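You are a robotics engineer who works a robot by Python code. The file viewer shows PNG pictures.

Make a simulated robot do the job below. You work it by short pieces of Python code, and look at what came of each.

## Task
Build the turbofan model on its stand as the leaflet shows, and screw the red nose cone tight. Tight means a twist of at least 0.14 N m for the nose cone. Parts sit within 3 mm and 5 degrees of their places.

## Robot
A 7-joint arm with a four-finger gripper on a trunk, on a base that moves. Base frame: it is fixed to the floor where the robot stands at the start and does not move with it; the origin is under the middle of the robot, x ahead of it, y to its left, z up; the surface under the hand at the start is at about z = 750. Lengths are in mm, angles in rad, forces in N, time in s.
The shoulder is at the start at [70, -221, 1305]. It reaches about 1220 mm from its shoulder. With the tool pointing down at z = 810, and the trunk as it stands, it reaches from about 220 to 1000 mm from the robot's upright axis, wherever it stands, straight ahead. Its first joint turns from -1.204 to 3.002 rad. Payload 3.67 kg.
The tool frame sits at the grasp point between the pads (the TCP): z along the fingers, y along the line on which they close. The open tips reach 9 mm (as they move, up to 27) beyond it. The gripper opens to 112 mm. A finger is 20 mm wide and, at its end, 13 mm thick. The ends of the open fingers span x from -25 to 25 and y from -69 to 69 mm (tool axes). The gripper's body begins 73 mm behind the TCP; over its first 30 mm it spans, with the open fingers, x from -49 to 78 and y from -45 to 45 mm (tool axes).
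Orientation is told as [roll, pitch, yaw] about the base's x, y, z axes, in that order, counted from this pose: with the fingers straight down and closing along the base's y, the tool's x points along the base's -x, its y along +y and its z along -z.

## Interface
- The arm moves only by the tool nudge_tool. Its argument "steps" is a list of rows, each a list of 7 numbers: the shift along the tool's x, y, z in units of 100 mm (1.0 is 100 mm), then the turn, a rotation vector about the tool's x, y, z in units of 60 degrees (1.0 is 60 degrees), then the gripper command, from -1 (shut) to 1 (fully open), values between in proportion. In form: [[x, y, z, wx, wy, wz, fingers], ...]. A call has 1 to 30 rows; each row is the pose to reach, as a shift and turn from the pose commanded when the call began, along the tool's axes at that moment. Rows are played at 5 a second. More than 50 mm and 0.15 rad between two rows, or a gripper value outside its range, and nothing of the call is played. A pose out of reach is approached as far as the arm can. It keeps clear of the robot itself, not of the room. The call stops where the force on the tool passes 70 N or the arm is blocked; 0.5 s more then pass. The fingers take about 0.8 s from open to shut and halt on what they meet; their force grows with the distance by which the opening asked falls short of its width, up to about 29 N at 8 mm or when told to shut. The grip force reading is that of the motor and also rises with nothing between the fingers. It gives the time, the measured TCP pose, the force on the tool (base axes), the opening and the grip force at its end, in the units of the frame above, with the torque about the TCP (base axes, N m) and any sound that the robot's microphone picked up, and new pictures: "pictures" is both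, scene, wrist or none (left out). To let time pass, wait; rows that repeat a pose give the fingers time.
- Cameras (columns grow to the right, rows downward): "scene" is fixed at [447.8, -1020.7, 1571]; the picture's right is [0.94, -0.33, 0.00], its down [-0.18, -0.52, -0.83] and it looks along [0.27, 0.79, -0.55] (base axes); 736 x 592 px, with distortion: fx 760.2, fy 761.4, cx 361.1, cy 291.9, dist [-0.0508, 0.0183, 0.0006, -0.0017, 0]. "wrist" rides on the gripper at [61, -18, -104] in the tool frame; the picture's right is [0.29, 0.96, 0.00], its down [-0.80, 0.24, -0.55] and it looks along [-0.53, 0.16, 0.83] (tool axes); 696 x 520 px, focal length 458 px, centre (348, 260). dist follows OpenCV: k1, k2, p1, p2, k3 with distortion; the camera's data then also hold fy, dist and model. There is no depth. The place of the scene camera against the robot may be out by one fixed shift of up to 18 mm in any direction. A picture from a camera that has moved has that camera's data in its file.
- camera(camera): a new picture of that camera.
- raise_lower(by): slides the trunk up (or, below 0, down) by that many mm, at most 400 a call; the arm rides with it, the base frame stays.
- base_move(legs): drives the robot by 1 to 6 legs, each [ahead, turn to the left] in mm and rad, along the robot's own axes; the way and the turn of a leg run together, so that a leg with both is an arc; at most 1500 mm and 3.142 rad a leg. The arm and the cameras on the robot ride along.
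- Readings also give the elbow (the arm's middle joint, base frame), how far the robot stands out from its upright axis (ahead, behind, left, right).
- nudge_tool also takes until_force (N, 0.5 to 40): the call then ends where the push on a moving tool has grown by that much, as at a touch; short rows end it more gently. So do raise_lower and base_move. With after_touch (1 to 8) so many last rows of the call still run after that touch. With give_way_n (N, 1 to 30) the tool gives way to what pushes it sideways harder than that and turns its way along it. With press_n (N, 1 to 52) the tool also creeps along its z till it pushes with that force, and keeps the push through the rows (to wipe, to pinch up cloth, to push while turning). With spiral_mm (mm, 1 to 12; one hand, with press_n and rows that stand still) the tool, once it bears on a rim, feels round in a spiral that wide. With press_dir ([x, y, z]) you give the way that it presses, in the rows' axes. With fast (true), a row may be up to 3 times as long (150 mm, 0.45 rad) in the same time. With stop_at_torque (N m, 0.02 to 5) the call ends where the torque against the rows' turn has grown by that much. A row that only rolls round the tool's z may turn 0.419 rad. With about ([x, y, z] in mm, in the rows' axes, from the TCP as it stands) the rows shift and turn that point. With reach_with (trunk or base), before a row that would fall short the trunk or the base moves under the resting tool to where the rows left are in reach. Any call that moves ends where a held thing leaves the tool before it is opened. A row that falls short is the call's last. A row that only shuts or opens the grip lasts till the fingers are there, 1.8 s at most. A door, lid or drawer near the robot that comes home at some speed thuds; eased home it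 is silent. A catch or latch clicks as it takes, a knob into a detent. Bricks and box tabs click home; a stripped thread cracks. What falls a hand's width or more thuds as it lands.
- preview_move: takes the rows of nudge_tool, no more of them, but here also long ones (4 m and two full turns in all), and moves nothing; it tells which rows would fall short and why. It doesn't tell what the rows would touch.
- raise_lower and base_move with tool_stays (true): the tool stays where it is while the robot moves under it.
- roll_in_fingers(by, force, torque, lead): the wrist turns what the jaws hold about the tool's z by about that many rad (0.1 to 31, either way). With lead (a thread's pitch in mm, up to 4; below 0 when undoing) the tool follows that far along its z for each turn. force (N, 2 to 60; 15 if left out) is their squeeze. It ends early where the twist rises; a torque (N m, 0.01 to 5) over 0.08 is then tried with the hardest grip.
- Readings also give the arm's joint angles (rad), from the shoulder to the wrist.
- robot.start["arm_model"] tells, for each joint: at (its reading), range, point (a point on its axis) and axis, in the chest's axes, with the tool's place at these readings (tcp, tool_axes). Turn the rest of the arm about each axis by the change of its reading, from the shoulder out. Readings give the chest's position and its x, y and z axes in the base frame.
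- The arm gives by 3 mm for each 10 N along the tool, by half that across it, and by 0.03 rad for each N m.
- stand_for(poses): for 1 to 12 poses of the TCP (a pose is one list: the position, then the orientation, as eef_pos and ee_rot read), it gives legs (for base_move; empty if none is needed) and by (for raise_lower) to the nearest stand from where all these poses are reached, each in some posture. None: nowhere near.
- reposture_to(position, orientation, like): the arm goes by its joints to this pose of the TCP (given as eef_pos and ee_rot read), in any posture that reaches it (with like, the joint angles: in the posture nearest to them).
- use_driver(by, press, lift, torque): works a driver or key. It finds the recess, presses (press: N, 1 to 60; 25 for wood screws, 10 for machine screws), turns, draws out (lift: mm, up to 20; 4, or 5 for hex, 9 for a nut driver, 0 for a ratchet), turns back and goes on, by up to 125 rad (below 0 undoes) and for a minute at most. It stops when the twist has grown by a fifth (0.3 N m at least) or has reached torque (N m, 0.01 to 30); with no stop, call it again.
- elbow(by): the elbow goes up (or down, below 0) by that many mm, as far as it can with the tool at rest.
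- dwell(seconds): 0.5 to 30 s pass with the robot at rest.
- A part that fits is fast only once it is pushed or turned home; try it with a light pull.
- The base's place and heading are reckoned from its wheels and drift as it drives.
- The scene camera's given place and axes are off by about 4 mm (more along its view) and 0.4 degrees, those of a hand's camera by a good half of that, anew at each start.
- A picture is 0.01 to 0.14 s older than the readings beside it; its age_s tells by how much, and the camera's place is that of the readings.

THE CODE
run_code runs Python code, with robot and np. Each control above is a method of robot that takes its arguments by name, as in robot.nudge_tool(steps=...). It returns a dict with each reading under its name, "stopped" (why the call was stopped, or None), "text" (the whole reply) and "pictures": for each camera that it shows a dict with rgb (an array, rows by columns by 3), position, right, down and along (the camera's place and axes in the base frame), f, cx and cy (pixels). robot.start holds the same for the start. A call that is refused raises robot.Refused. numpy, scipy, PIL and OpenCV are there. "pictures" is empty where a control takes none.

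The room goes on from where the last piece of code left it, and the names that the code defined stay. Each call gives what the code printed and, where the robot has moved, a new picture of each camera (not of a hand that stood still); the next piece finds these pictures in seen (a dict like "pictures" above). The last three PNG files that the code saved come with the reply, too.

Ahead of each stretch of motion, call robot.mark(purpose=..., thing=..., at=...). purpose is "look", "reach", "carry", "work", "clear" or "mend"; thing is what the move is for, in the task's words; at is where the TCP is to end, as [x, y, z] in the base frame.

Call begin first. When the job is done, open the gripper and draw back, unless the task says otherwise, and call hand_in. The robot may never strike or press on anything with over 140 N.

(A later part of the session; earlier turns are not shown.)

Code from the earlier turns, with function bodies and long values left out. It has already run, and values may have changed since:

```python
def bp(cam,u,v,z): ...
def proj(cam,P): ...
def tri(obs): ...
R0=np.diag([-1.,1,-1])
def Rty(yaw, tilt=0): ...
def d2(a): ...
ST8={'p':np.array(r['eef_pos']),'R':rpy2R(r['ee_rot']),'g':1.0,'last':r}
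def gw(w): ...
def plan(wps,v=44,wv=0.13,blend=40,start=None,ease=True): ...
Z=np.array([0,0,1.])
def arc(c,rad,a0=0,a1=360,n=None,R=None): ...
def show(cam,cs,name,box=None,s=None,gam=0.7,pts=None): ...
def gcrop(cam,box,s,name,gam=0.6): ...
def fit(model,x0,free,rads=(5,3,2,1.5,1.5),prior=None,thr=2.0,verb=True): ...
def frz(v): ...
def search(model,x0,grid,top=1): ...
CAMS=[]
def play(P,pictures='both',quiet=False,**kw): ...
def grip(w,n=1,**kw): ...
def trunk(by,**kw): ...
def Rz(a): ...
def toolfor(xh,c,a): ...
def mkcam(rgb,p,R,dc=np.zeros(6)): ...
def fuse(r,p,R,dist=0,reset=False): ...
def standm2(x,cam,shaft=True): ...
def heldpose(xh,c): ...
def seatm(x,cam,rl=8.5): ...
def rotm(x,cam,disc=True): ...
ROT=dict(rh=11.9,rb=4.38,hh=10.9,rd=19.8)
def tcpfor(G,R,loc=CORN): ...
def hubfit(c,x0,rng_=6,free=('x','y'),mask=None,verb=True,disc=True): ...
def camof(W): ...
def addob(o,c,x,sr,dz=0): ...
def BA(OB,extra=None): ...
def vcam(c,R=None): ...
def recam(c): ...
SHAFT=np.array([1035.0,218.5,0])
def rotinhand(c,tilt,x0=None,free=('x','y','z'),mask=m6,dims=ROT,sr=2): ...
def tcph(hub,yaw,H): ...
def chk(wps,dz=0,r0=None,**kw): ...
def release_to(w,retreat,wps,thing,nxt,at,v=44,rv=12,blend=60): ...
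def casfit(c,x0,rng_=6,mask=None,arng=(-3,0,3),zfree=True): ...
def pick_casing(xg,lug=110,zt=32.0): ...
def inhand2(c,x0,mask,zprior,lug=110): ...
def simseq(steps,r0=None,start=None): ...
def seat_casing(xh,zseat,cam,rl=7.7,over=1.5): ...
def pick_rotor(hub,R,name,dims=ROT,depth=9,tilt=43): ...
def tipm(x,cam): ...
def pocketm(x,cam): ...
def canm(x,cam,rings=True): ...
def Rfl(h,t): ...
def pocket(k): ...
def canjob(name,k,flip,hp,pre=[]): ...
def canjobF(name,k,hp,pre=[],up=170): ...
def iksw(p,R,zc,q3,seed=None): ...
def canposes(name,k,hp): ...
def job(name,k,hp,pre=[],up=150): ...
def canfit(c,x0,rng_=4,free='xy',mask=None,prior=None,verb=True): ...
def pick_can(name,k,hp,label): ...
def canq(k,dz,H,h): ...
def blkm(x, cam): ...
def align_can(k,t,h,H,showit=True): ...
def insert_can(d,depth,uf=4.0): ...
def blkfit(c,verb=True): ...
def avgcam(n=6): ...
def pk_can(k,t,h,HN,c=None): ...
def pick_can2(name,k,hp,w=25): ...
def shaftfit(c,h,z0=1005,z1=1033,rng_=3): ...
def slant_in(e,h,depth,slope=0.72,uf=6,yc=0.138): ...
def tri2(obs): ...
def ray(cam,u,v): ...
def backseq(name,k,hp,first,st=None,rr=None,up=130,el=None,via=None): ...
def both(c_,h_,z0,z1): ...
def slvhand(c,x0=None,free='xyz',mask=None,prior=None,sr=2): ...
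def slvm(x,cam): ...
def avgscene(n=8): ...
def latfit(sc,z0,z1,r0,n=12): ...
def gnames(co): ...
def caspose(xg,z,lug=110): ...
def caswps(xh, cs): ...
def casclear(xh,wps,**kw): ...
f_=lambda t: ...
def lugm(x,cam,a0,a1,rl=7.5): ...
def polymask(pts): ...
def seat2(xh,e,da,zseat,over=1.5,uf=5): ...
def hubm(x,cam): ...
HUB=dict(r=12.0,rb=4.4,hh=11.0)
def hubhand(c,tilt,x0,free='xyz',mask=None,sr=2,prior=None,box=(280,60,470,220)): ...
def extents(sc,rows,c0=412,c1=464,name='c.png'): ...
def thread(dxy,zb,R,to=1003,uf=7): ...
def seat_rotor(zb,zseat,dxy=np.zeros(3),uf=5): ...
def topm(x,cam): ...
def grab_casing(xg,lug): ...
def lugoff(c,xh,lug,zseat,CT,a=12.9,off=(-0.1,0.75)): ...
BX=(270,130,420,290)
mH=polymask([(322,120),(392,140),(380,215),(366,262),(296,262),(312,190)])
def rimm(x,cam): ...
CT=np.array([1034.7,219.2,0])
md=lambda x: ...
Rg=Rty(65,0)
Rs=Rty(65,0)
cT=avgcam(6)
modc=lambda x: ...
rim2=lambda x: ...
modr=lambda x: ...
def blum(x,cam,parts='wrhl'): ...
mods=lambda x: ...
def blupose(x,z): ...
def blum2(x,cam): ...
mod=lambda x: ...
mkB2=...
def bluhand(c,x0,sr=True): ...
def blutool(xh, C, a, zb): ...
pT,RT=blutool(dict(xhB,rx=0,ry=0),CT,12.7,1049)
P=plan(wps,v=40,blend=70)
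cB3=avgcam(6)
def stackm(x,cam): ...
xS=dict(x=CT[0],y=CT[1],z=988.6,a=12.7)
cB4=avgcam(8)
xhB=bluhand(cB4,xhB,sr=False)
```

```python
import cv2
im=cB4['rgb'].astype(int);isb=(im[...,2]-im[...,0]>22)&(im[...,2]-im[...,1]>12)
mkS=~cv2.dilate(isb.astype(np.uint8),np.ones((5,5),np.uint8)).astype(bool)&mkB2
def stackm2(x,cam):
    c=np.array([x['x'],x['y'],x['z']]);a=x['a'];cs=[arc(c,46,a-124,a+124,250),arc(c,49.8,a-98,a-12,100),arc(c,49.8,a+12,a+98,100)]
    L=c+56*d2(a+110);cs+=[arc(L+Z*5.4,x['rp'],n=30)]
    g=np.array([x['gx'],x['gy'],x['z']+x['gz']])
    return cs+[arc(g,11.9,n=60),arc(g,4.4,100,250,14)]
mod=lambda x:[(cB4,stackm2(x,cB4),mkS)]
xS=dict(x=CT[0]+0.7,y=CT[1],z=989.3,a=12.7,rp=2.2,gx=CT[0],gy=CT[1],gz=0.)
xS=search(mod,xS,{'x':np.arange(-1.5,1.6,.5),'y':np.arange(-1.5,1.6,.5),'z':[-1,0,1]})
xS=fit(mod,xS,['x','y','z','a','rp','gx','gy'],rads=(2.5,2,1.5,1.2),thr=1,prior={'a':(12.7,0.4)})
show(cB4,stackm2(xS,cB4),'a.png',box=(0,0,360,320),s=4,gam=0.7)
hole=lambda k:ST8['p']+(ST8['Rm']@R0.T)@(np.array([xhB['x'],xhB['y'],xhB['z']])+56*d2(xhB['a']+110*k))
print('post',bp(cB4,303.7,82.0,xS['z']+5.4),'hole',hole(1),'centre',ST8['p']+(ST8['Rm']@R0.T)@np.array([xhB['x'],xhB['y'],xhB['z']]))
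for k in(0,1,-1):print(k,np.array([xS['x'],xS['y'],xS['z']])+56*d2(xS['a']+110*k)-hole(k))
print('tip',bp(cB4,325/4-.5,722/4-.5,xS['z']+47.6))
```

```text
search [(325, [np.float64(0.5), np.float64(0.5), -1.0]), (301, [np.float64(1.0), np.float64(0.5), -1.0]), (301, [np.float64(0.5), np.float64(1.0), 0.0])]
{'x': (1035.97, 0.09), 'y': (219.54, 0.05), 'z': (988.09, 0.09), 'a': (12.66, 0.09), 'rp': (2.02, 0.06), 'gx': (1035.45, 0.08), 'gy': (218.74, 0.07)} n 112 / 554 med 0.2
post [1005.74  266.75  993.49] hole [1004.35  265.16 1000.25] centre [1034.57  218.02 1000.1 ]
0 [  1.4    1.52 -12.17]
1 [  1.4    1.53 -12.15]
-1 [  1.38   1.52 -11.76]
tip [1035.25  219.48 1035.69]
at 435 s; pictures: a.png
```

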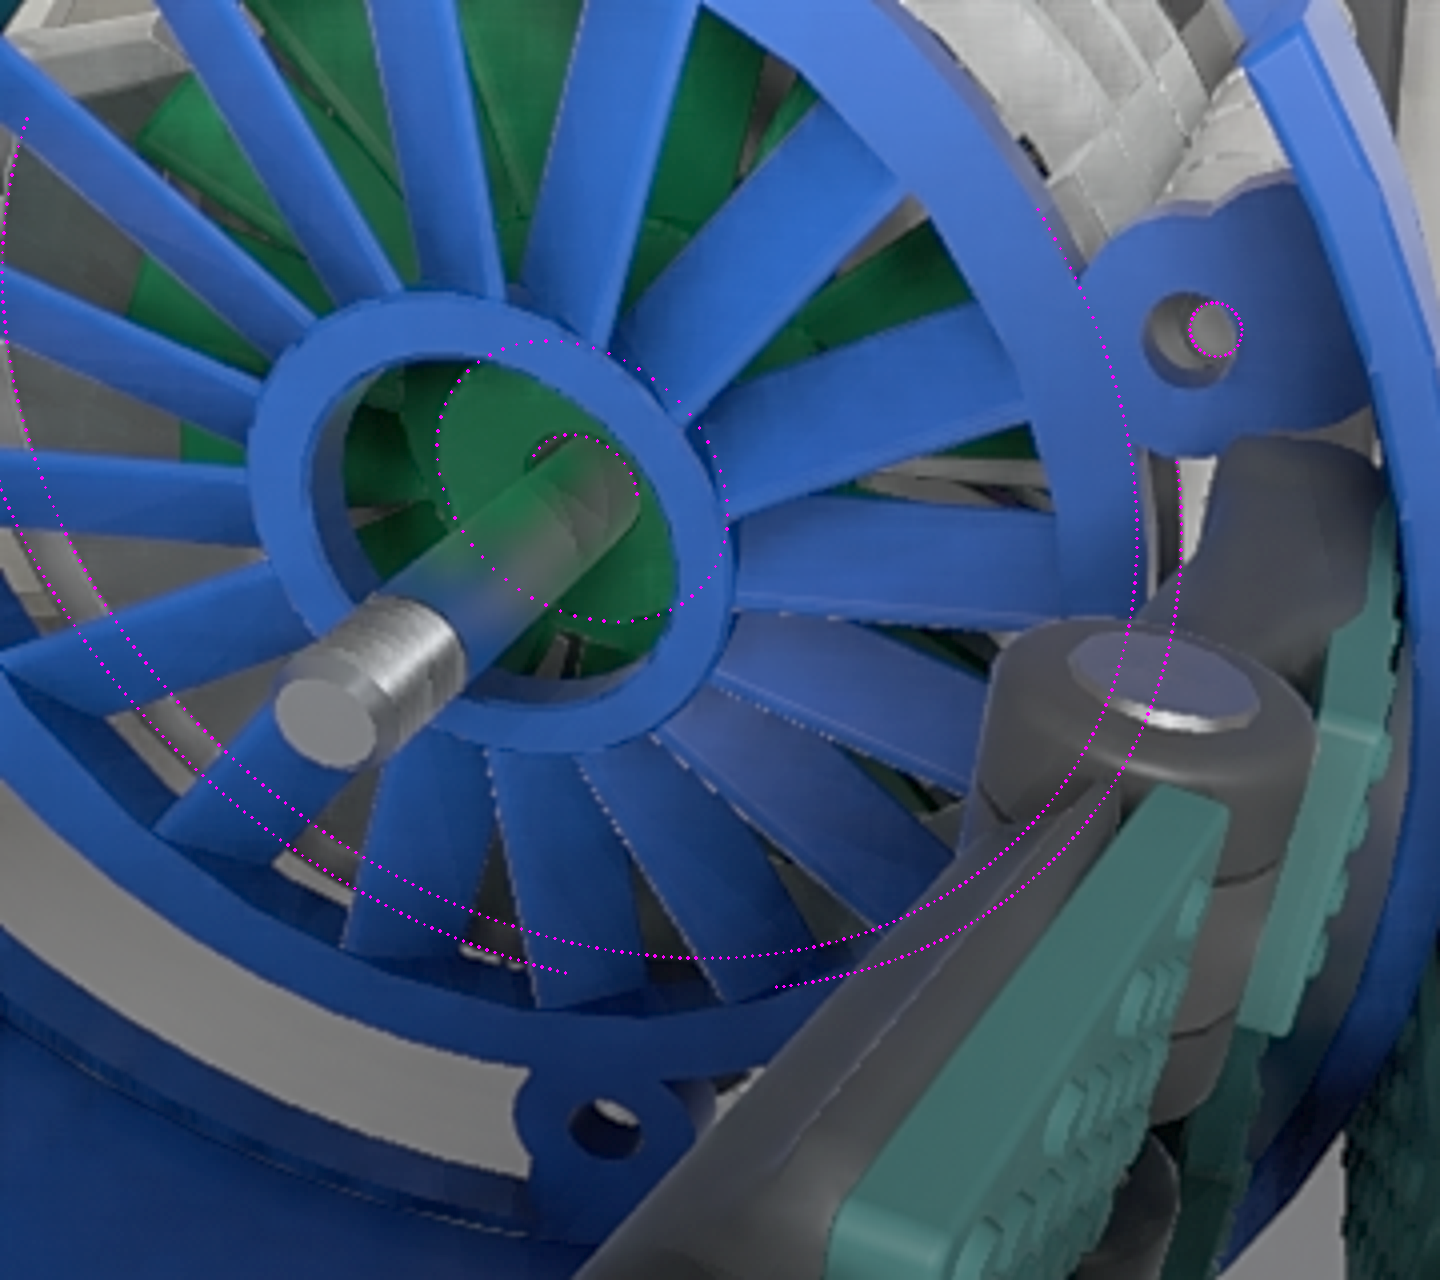

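```python
robot.mark(purpose="carry",thing="blue fan casing",at=(ST8['p']+np.array([1.3,1.5,-12])).tolist())
p0_=ST8['p']+np.array([1.3,1.5,0]);R=ST8['R'];z0_=ST8['p'][2]
P=plan([(p0_-Z*3.5,R,None)],v=2,ease=False);P+=[P[-1]];P+=plan([(p0_-Z*14.5,R,None)],v=1.5,ease=False,start=P[-1])
r=play(P,until_force=5);print('down',z0_-ST8['p'][2])
cB5=avgcam(8);gcrop(cB5,(0,0,360,320),4,'a.png',0.7)
sc5=avgscene(10);gcrop(sc5,(390,100,490,200),10,'b.png',0.7)
```

```text
t 437.6 p [1032.03  288.76 1026.59] rpy [-0.04  0.08  0.87] inn [-0.59  0.12  2.64] [-0.12  0.1   0.03] F [0.2, -0.3, 1.6] T [-0.04, 0.01, 0.0] w 9.7 ff 28.5 elb [797.1, -108.8, 1383.2] q [2.327, 0.513, 0.74, 1.597, -0.897, -1.239, 1.075] sh 1085.6
   > stopped in row 12: the force on the tool changed by as much as was asked; the commanded pose now lies on the row's line, as far along as the tool got
down 11.86703254368149
at 438 s; pictures: scene, wrist, a.png, b.png
```

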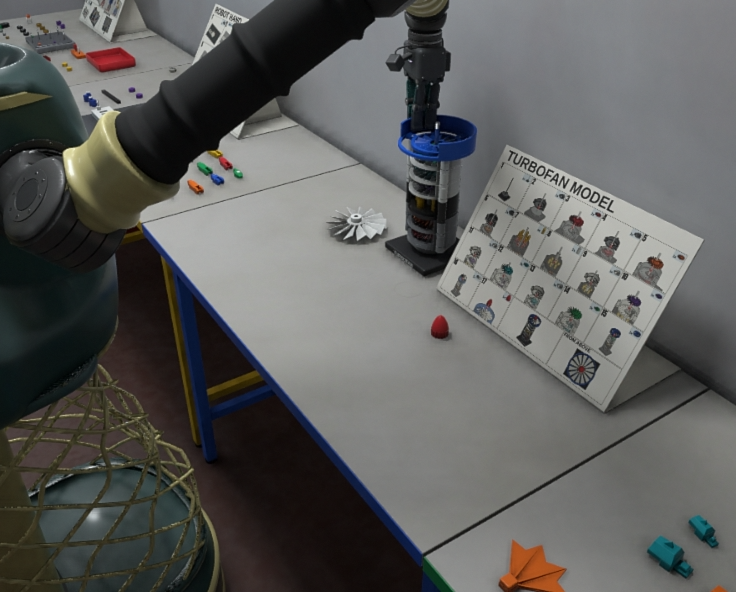

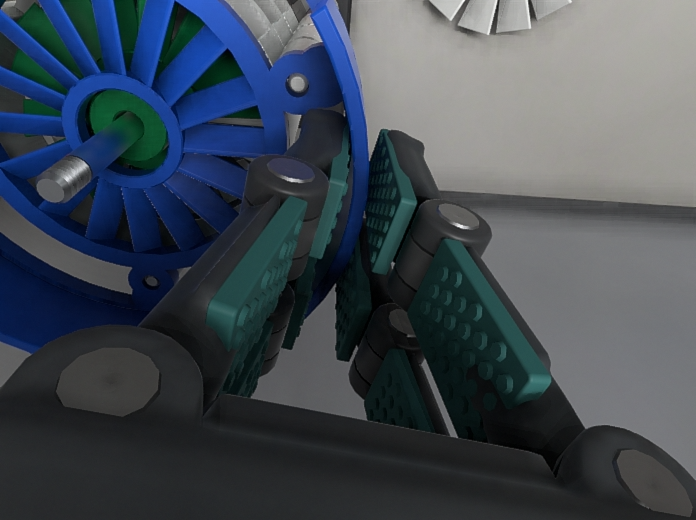

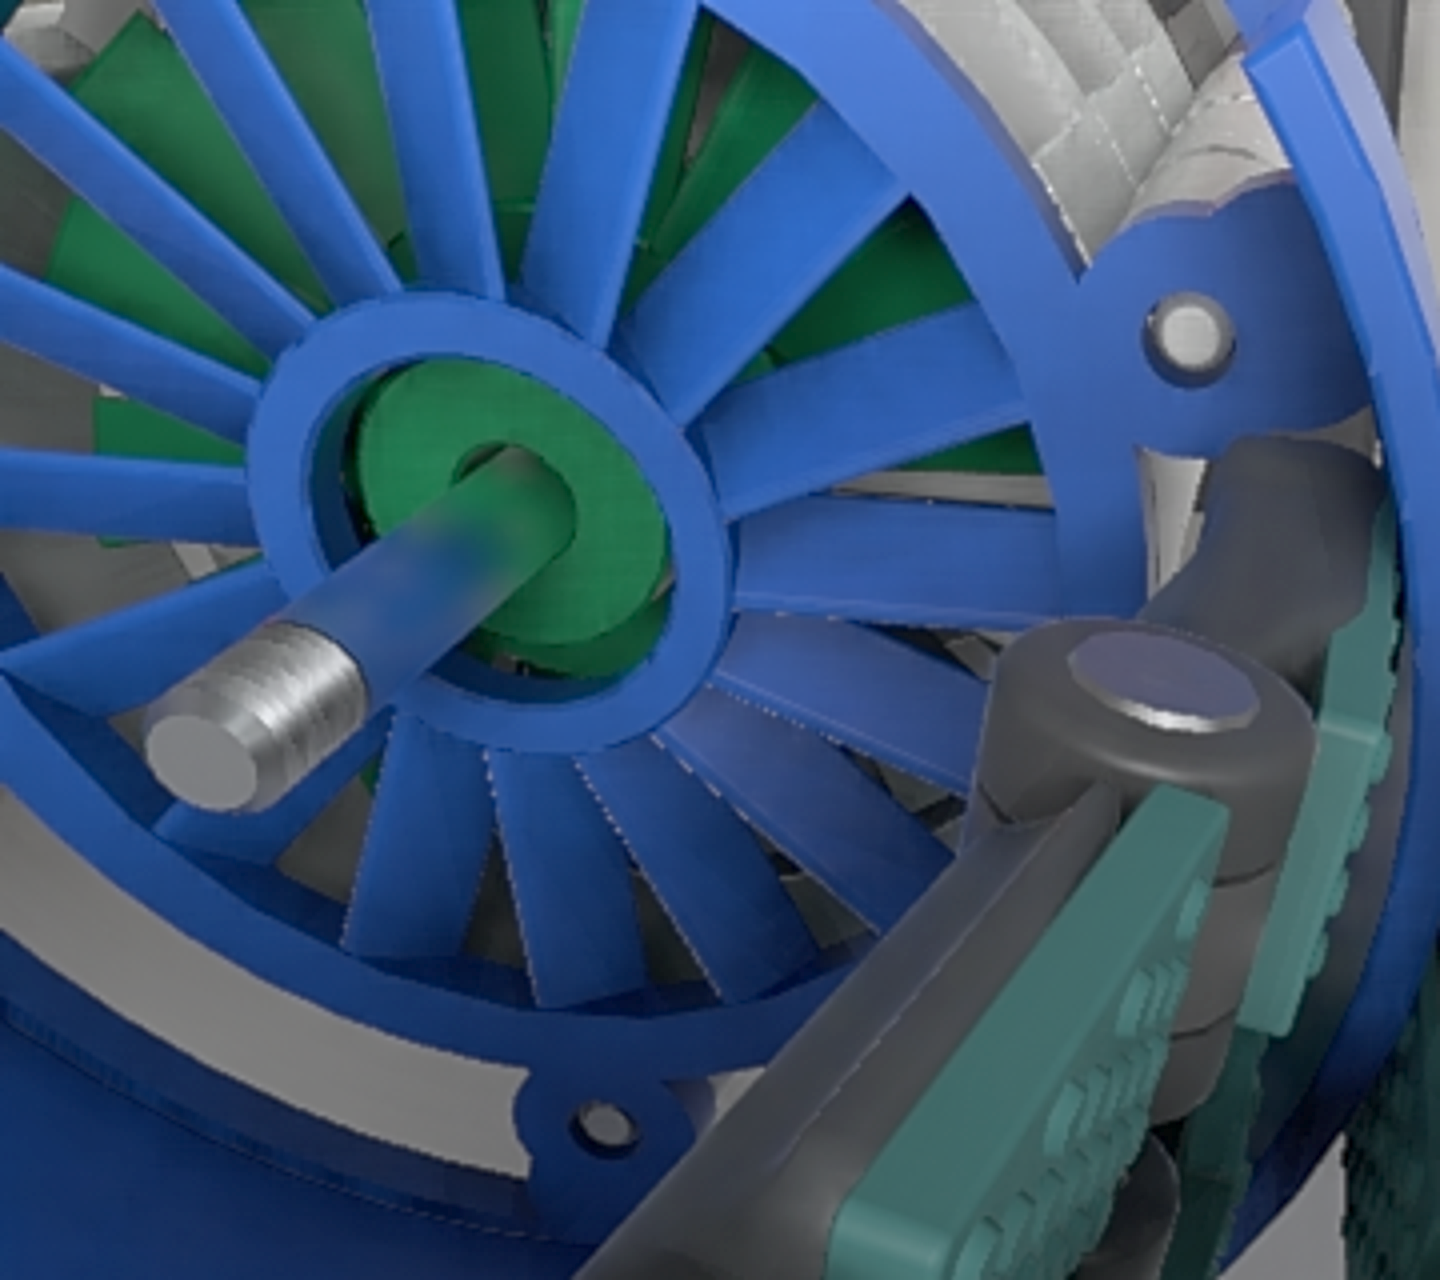

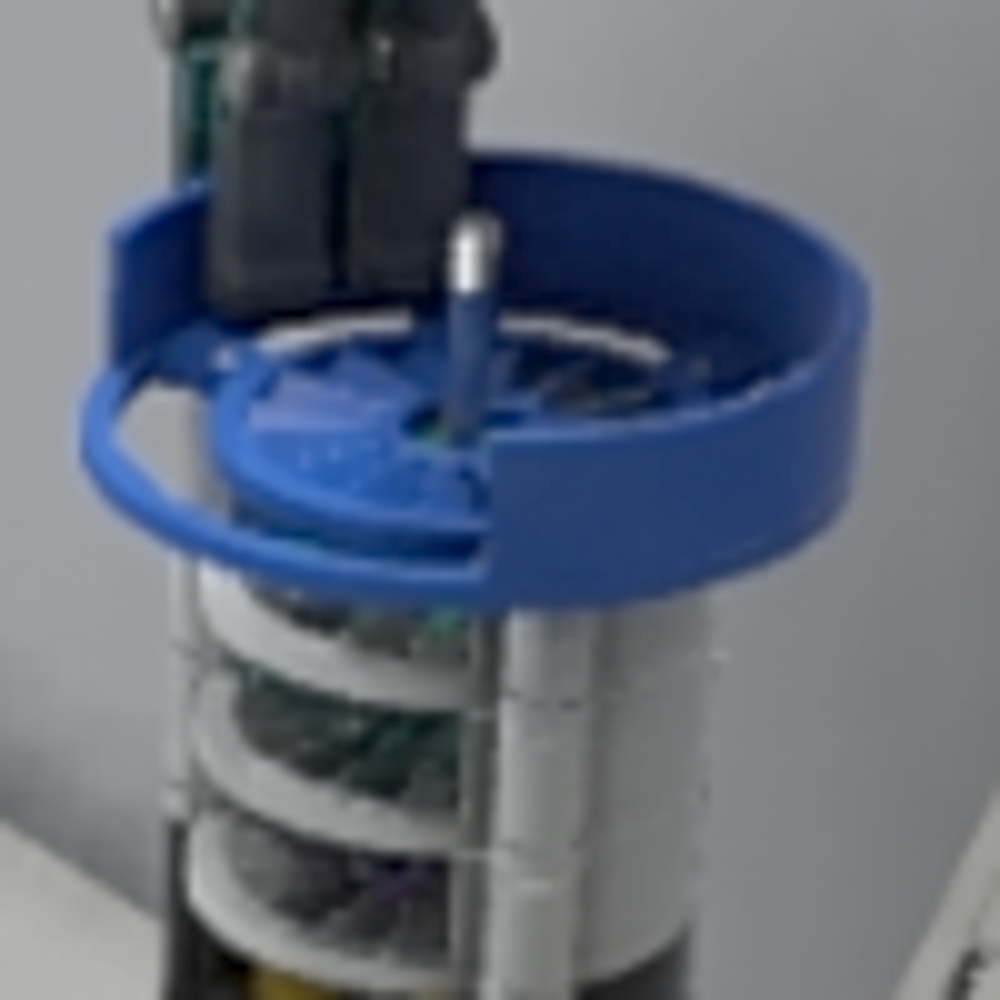

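```python
gcrop(cT,(440,110,560,240),8,'a.png',1.0)
c130=CAMS[130];gcrop(c130,(440,120,570,260),8,'b.png',1.0)
gcrop(sc5,(318,198,394,252),14,'c.png',1.0)
```

```text
at 438 s; pictures: a.png, b.png, c.png
```

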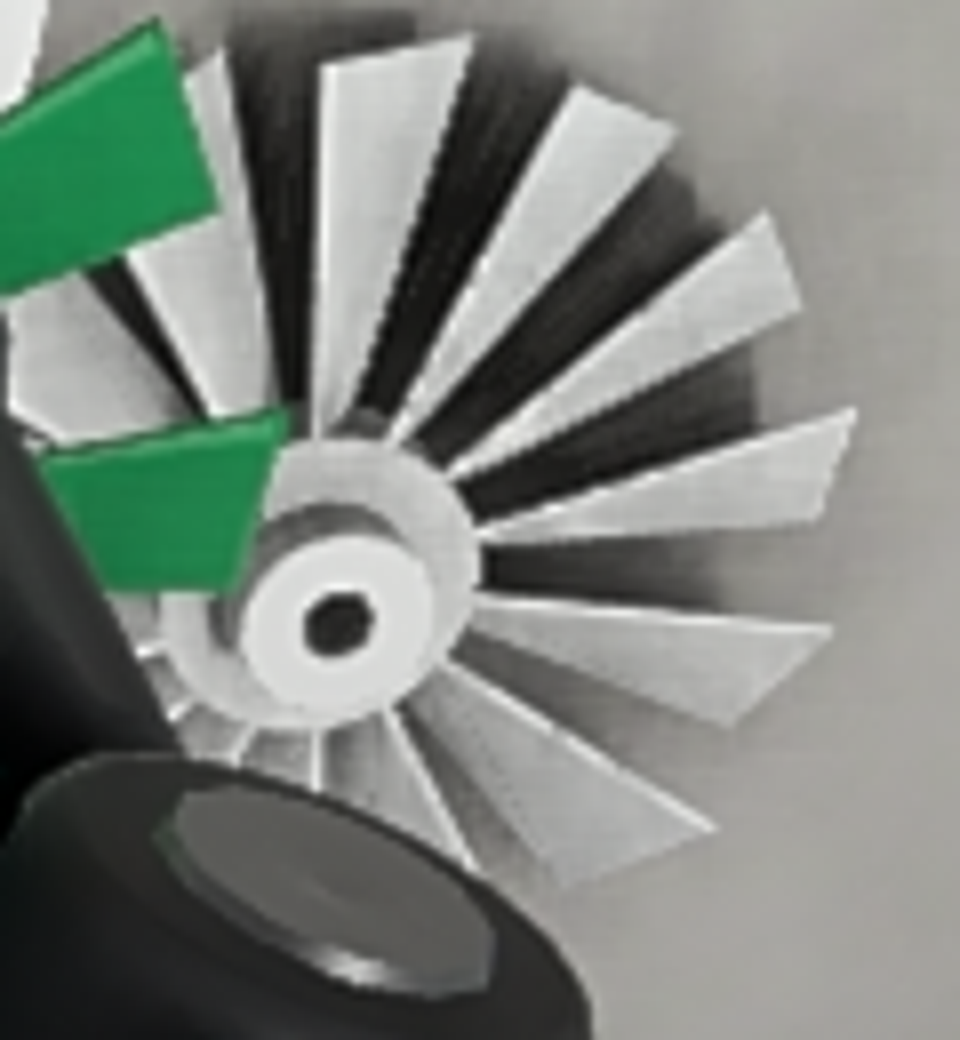

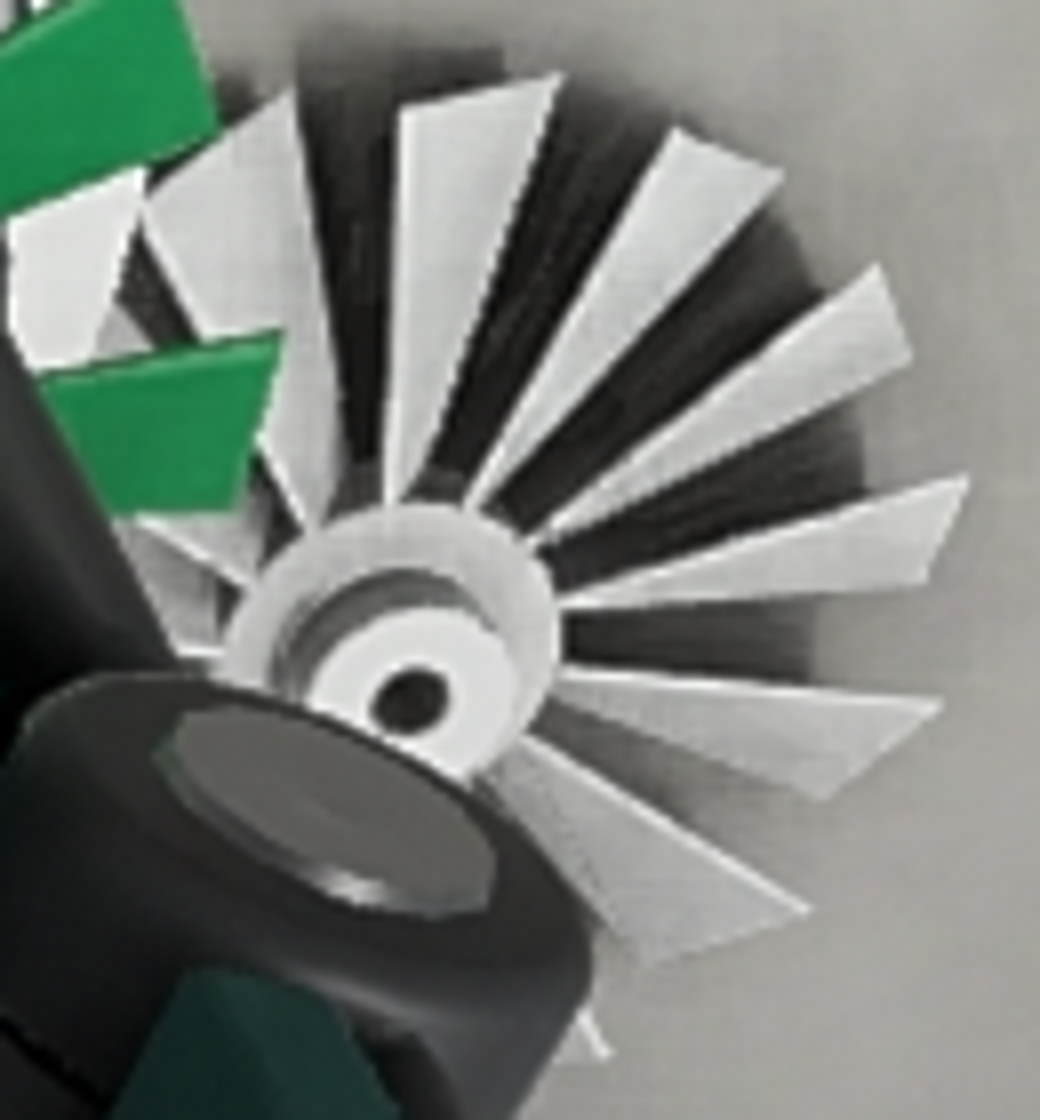

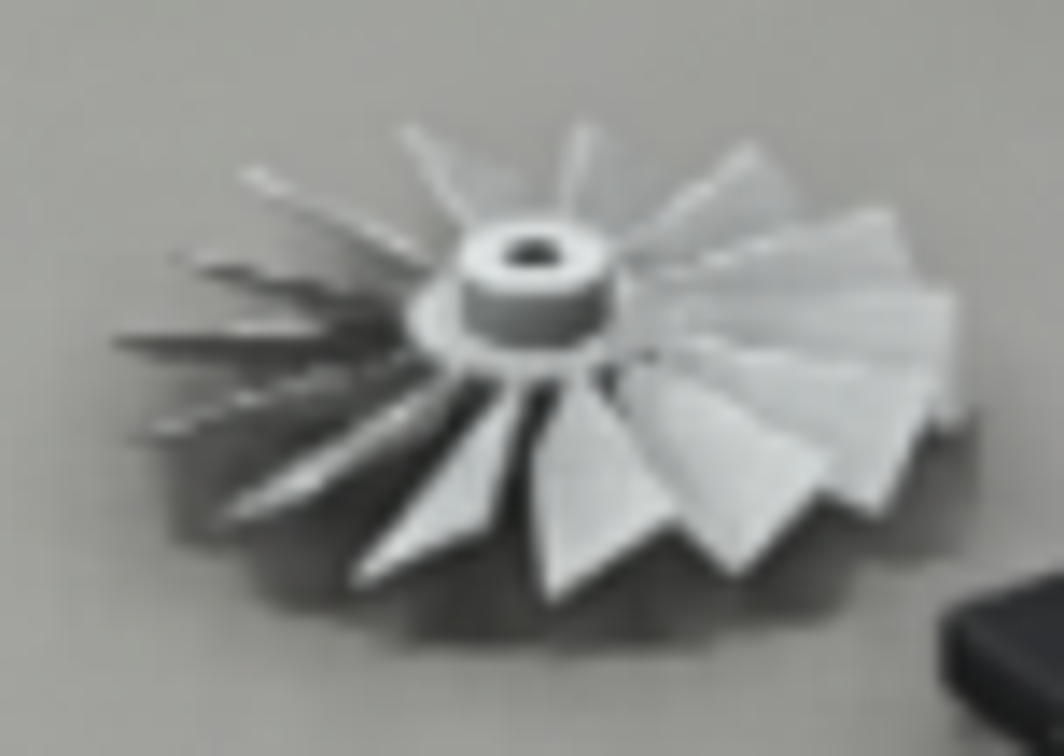

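```python
o1=(cT,440+339/8-.5,110+623/8-.5);o2=(c130,440+411/8-.5,120+702/8-.5);o3=(sc5,318+534/14-.5,198+254/14-.5)
print(tri([o1,o3]),tri([o2,o3]),tri([o1,o2]))
for z in(783,787,791,795):print(z,bp(*o1,z),bp(*o2,z),bp(*o3,z))
F0=bp(*o1,787);xf=dict(x=F0[0],y=F0[1],z=787.,rh=11.9,rb=4.4,hh=11.,rd=19.8)
mkF=polymask([(470,168),(478,160),(505,160),(505,205),(470,205),(469,186)])
xf=fit(lambda x:[(cT,rotm(x,cT),mkF)],xf,['x','y','z','hh','rd'],rads=(1.5,1.2,1),thr=1);show(cT,rotm(xf,cT),'a.png',box=(455,155,510,210),s=16,gam=1.2)
```

```text
(array([921.9 , 365.39, 782.5 ]), [0.5193695959319288, 0.5193695959319389]) (array([921.89, 366.41, 782.27]), [0.9438203000858947, 0.9438203000856551]) (array([926.64, 355.44, 803.03]), [0.06508850563930516, 0.06508850563931753])
783 [921.58 365.51 783.  ] [921.29 366.74 783.  ] [921.86 363.84 783.  ]
787 [922.58 363.5  787.  ] [922.37 364.49 787.  ] [919.47 356.73 787.  ]
791 [923.58 361.48 791.  ] [923.45 362.24 791.  ] [917.09 349.63 791.  ]
795 [924.57 359.47 795.  ] [924.53 359.99 795.  ] [914.71 342.53 795.  ]
{'x': (919.4, 0.79), 'y': (370.33, 1.54), 'z': (773.44, 3.13), 'hh': (10.3, 0.41), 'rd': (20.44, 0.19)} n 78 / 106 med 0.14
at 438 s; pictures: a.png
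```

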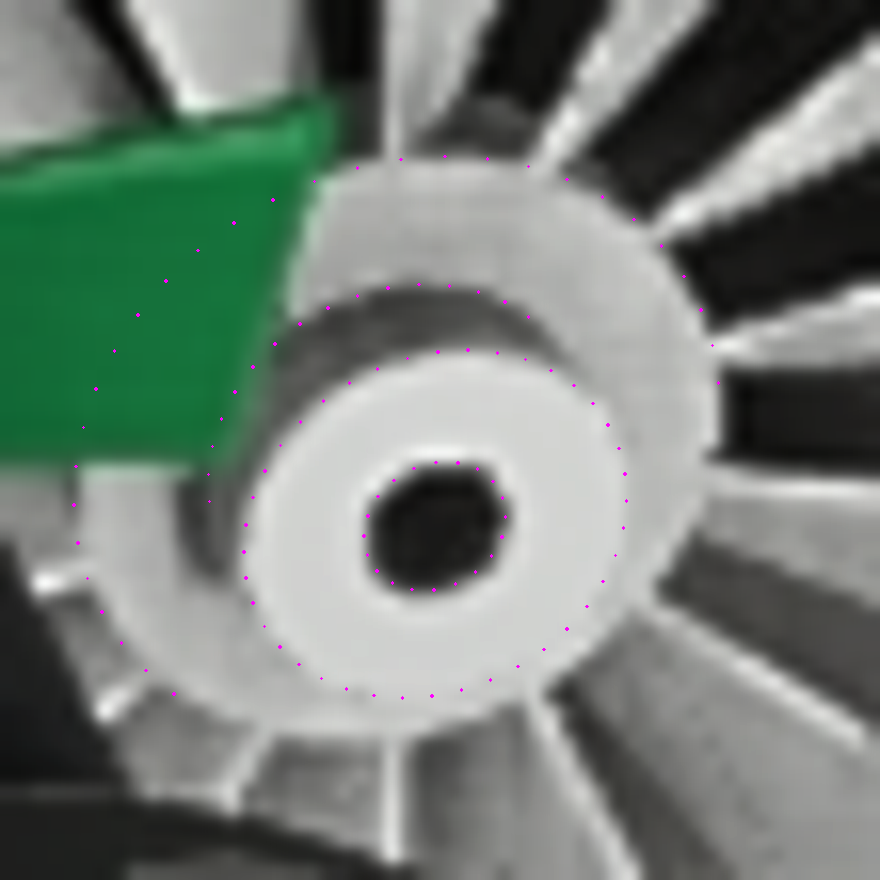

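```python
FAN=np.array([921.7,365.5,783.]);p,R=ST8['p'],ST8['R']
ret=[(p+Z*33,R,gw(26))]
wps=[(p+np.array([-30,22,42]),Rty(12),gw(34)),(FAN+Z*215+np.array([8,-3,0]),Rty(45),gw(46)),(FAN+Z*66,Rg,gw(56))]
rr,st=simseq([('go',ret),('go',wps),('go',[(FAN+Z*18.4,Rg,None)]),('go',[(FAN+Z*280,Rg,None),(np.array([1034.5,218.8,1100]),Rg,None)])])
P=plan(wps,start=(ret[0][0],R,gw(26)),blend=60);print([(np.round(a[0]).tolist(),round(np.hypot(*(a[0]-CT)[:2]))) for a in P])
```

```text
1 rows; elbow max (737, -296, 1395) min (737, -296, 1395) end (737, -296, 1395) q [ 2.35  0.51  0.75  1.58 -0.88 -1.28  1.06] margins [0.61 0.91 1.81 0.94 1.99 0.72 1.94] err 0.0
11 rows; elbow max (737, -292, 1397) min (812, -257, 1298) end (812, -257, 1298) q [ 2.08  0.46  0.86  1.81 -1.18 -1.05  0.35] margins [0.61 0.86 1.68 0.7  1.68 0.72 1.98] err 0.0
2 rows; elbow max (819, -252, 1286) min (825, -247, 1275) end (825, -247, 1275) q [ 2.03  0.44  0.83  1.8  -1.23 -0.99  0.37] margins [0.91 0.84 1.72 0.71 1.63 0.99 2.63] err 0.0
12 rows; elbow max (744, -317, 1373) min (819, -252, 1286) end (720, -380, 1355) q [ 2.33  0.7   0.93  1.62 -1.02 -1.46 -0.03] margins [0.64 0.85 1.6  0.7  1.65 0.55 2.64] err 0.0
[([1021.0, 297.0, 1063.0], 78), ([1003.0, 310.0, 1065.0], 96), ([986.0, 322.0, 1053.0], 113), ([971.0, 333.0, 1038.0], 131), ([955.0, 344.0, 1023.0], 148), ([941.0, 354.0, 1004.0], 165), ([931.0, 361.0, 977.0], 175), ([927.0, 364.0, 940.0], 180), ([924.0, 365.0, 898.0], 182), ([923.0, 365.0, 866.0], 184), ([922.0, 366.0, 849.0], 185)]
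at 438 s; pictures: none, as the robot has not moved
```

```python
wps=[(p+np.array([-30,22,46]),Rty(12),gw(32)),(FAN+Z*250+np.array([4,0,0]),Rty(45),gw(44)),(FAN+Z*66,Rg,gw(56))]
r=release_to(24,ret,wps,"blue fan casing","white fan",FAN+Z*18.4,rv=12,blend=60)
cF=avgcam(6)
```

```text
t 438.1 p [1032.6   288.38 1026.7 ] rpy [0.17 0.01 0.84] inn [ 1.57 -1.06  0.31] [ 0.44 -0.13 -0.07] F [-0.7, -0.3, -0.3] T [-0.04, -0.02, 0.02] w 23.5 ff 0.0 elb [795.4, -110.4, 1384.0] q [2.328, 0.517, 0.74, 1.602, -0.899, -1.232, 1.077] sh 1085.6
   > mean force: [-0.01, 0.36, 0.35]
t 441.6 p [921.45 365.93 849.63] rpy [ 0.   -0.06 64.94] inn [-0.48  0.83  1.21] [ 0.16 -0.06 -0.16] F [0.3, 0.4, 0.6] T [0.0, 0.04, 0.01] w 55.6 ff 0.0 elb [851.2, -48.3, 1295.8] q [2.086, 0.459, 0.857, 1.81, -1.178, -1.045, 0.347] sh 1085.5
at 442 s; pictures: scene, wrist
```

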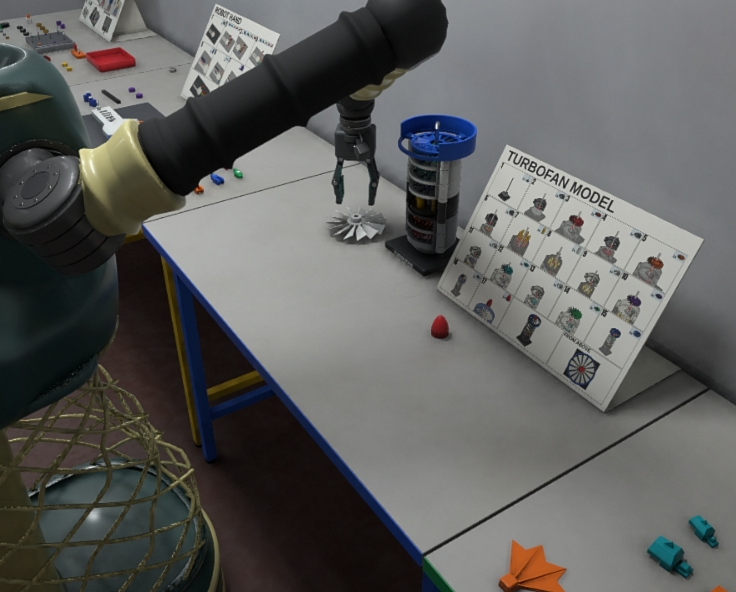

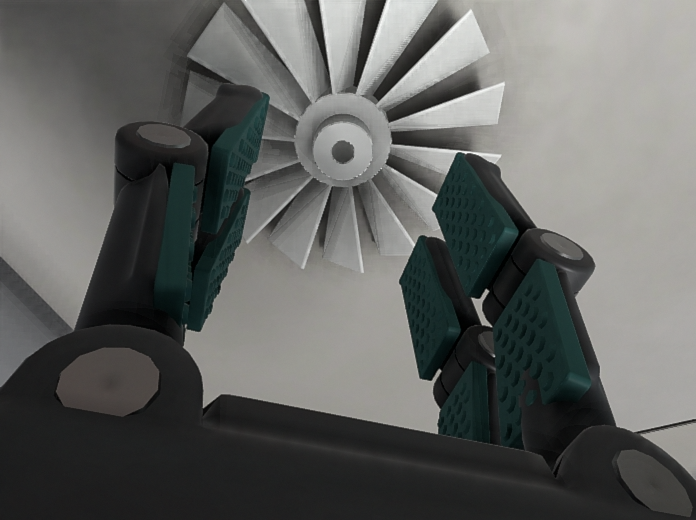

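```python
F0=bp(cF,343,152,783);xf=dict(HUB,x=F0[0],y=F0[1],z=783.)
xf=fit(lambda x:[(cF,hubm(x,cF))],xf,['x','y','z','hh'],rads=(2,1.5,1.2),thr=1)
xf2=fit(lambda x:[(cF,rotm(x,cF))],dict(ROT,x=xf['x'],y=xf['y'],z=xf['z']),['x','y','z','hh','rd'],rads=(2,1.5,1.2),thr=1)
print(tri([(cF,*proj(cF,[xf['x'],xf['y'],xf['z']])[0]),o1]))
show(cF,hubm(xf,cF),'a.png',box=(280,80,410,210),s=8,gam=1.2)
```

```text
{'x': (922.0, 0.06), 'y': (367.43, 0.27), 'z': (780.83, 0.67), 'hh': (11.68, 0.41)} n 73 / 96 med 0.23
{'x': (921.76, 0.05), 'y': (366.48, 0.2), 'z': (782.23, 0.55), 'hh': (10.1, 0.25), 'rd': (19.9, 0.08)} n 94 / 106 med 0.21
(array([921.67, 366.16, 782.8 ]), [0.5268778637567723, 0.5268778637568018])
at 442 s; pictures: a.png
```

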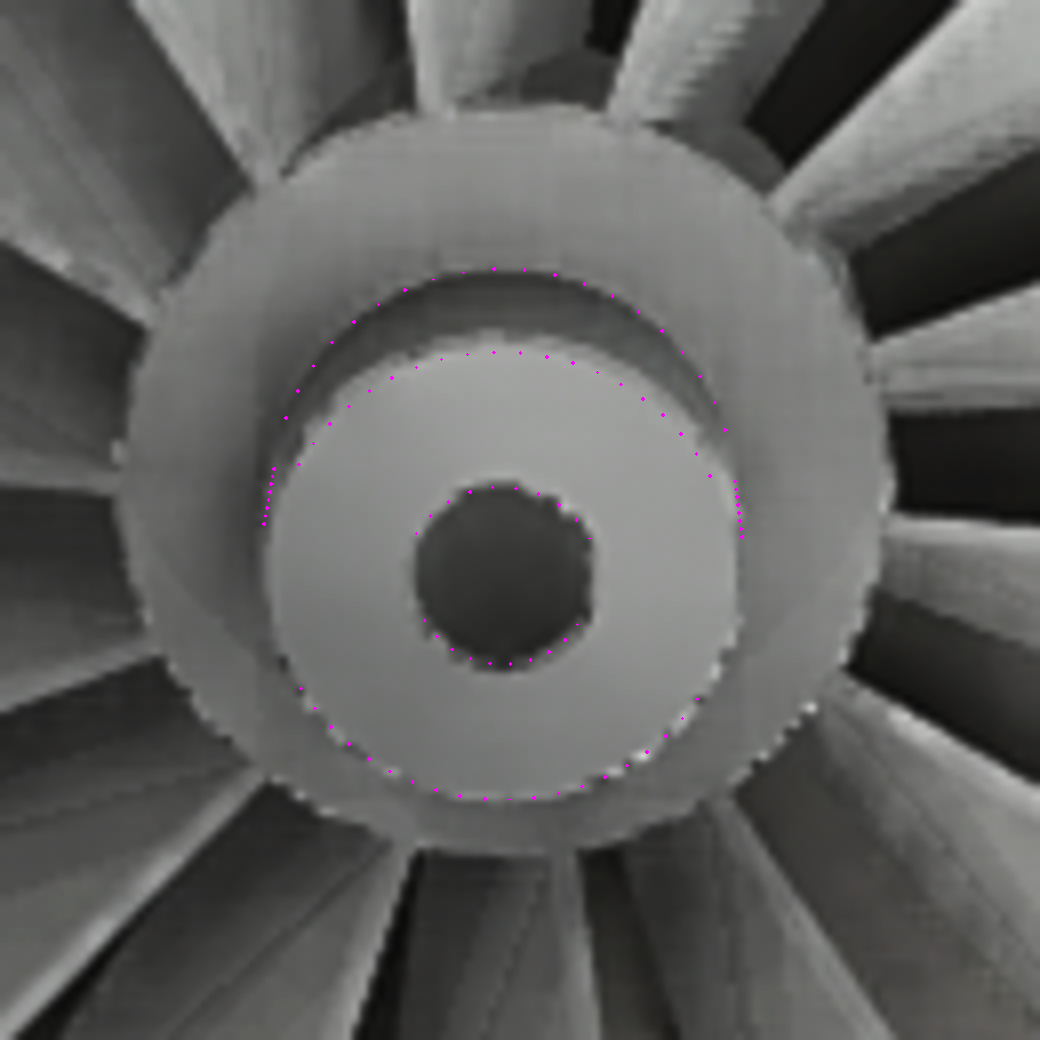

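```python
FAN=np.array([921.75,366.4,782.5])
robot.mark(purpose="reach",thing="white fan",at=(FAN+Z*18.8).tolist())
P=plan([(FAN+Z*34,Rg,gw(38))],v=14,ease=False);P+=plan([(FAN+Z*18.8,Rg,gw(36))],v=5,ease=False,start=P[-1])
r=play(P,until_force=6,pictures='wrist')
if not r['stopped']:
    r=grip(None)
    cH=avgcam(6);xh=hubhand(cH,0,dict(HUB,x=0,y=0,z=-18.8,hh=10.3),mask=mH,box=BX)
    scF=avgscene(10);gcrop(scF,(318,188,394,252),14,'c.png',1.0)
```

```text
t 444.3 p [921.76 366.34 800.87] rpy [-0.09 -0.03 64.96] inn [ 0.04 -0.16 -1.14] [-0.05 -0.34 -0.16] F [0.3, -0.4, -0.1] T [-0.02, 0.0, -0.05] w 36.0 ff 0.0 elb [858.6, -42.1, 1274.9] q [2.028, 0.442, 0.831, 1.803, -1.236, -0.993, 0.377] sh 1083.6
t 444.9 p [921.52 366.54 800.78] rpy [-0.13 -0.05 64.94] inn [-0.78  0.66 -0.29] [ 0.04 -0.2  -0.06] F [-0.4, 0.5, 0.5] T [-0.03, 0.01, 0.01] w 20.1 ff 28.2 elb [862.4, -39.7, 1271.5] q [2.028, 0.44, 0.831, 1.805, -1.236, -0.993, 0.379] sh 1083.7
   > mean force: [-0.03, 0.03, -0.12]
search [(171, [0.5, 0.0, 0.5]), (163, [0.5, 0.5, 0.5]), (160, [0.0, 0.5, 0.5])]
{'x': (-0.53, 0.12), 'y': (-0.37, 0.06), 'z': (-16.01, 0.26)} n 66 / 96 med 0.21
at 445 s; pictures: scene, wrist, a.png, c.png
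```

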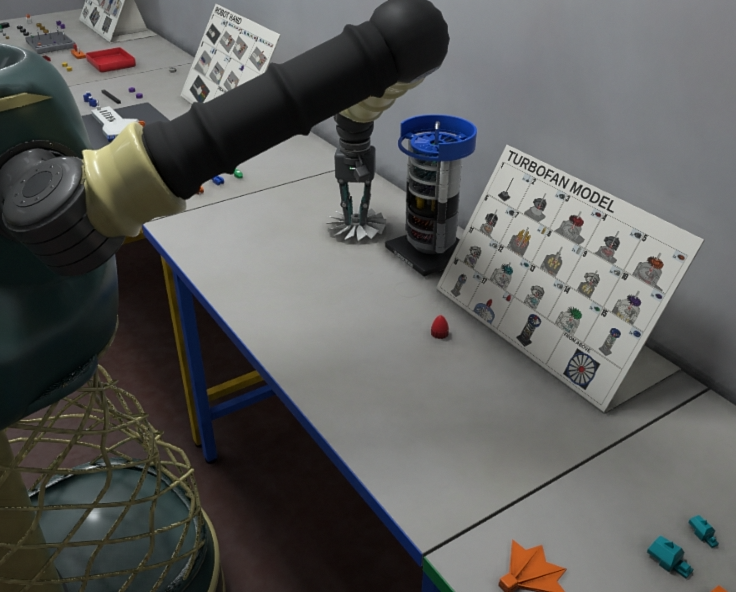

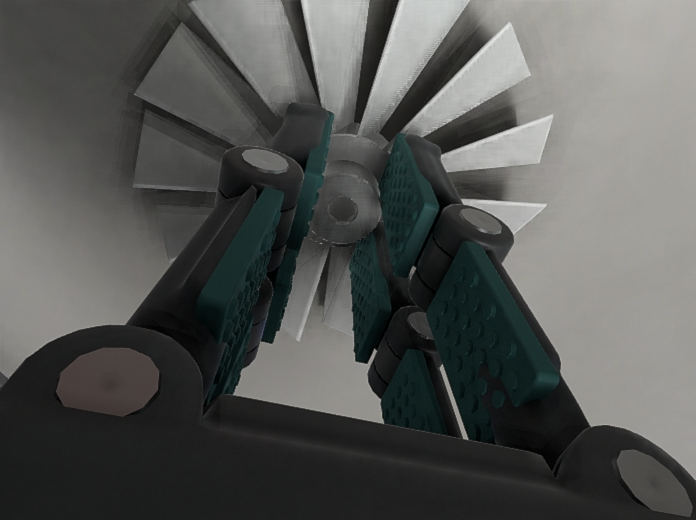

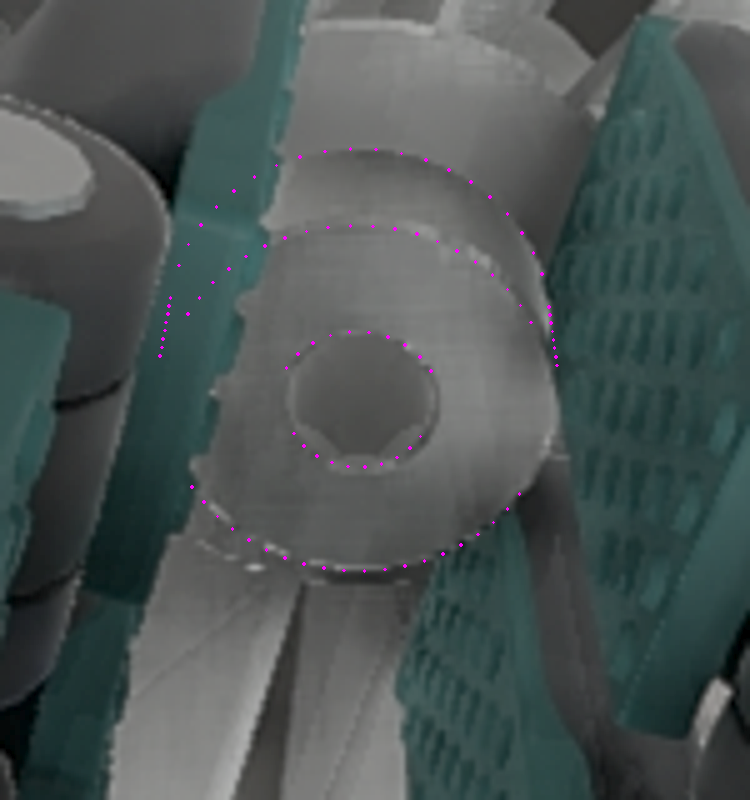

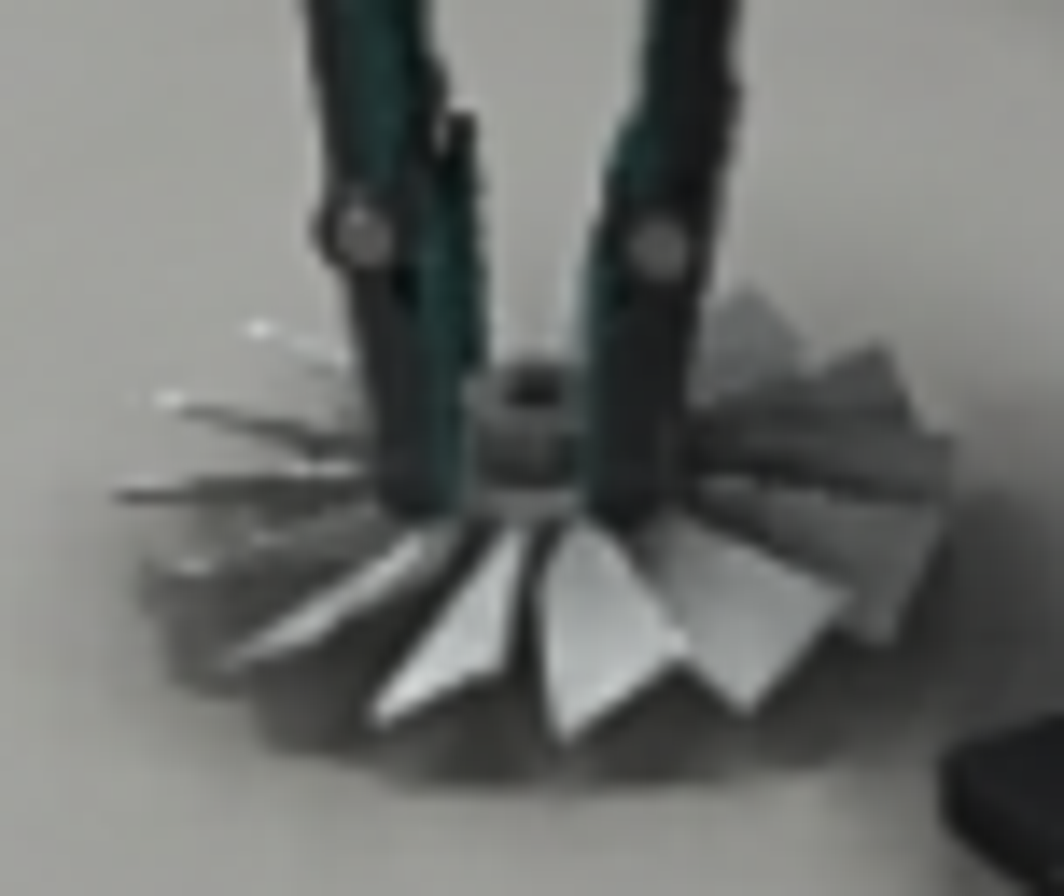

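```python
HB=ST8['p'][2]-749.7;p=ST8['p']
T=np.array([1034.8,219.3,1046+HB])
wps=[(np.array([p[0],p[1],1060+HB]),Rs,None),(T+np.array([-25,32,12]),Rs,None),(T,Rs,None)]
P=plan(wps,v=42,blend=70);print([(np.round(a[0]-Z*HB).tolist(),round(np.hypot(*(a[0]-CT)[:2]))) for a in P])
ok=all((a[0][2]-HB>1036) or np.hypot(*(a[0]-CT)[:2])>160 for a in P);print(ok)
if ok:
    robot.mark(purpose="carry",thing="white fan",at=[1034.8,219.3,988.4+HB])
    r=play(P)
    cT2=avgcam(6);xh=hubhand(cT2,0,dict(HUB,x=-.5,y=-.4,z=-16,hh=10.3),mask=mH,box=BX)
    scT=avgscene(10);gcrop(scT,(390,60,500,200),8,'b.png',0.8)
```

```text
[([922.0, 367.0, 771.0], 186), ([922.0, 367.0, 810.0], 186), ([922.0, 367.0, 850.0], 186), ([922.0, 367.0, 889.0], 186), ([922.0, 367.0, 928.0], 186), ([922.0, 367.0, 967.0], 186), ([922.0, 366.0, 1005.0], 185), ([928.0, 358.0, 1034.0], 175), ([941.0, 341.0, 1052.0], 154), ([961.0, 316.0, 1059.0], 122), ([984.0, 285.0, 1059.0], 83), ([1008.0, 254.0, 1057.0], 44), ([1026.0, 231.0, 1050.0], 15), ([1035.0, 219.0, 1046.0], 0)]
True
t 448.2 p [1035.38  219.52 1096.27] rpy [ 0.04  0.05 65.07] inn [ 1.05  0.4  -1.46] [-0.16  0.28  0.35] F [0.8, 0.2, -0.5] T [-0.01, -0.02, -0.02] w 20.1 ff 28.4 elb [791.0, -193.3, 1349.9] q [2.323, 0.696, 0.923, 1.613, -1.019, -1.459, -0.042] sh 1084.3
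search [(206, [0.5, 0.5, -1.0]), (205, [0.0, 0.0, 0.0]), (200, [-0.5, 0.0, 1.0])]
{'x': (-0.18, 0.2), 'y': (-0.12, 0.11), 'z': (-16.82, 0.48)} n 64 / 96 med 0.29
at 448 s; pictures: scene, wrist, a.png, b.png
```

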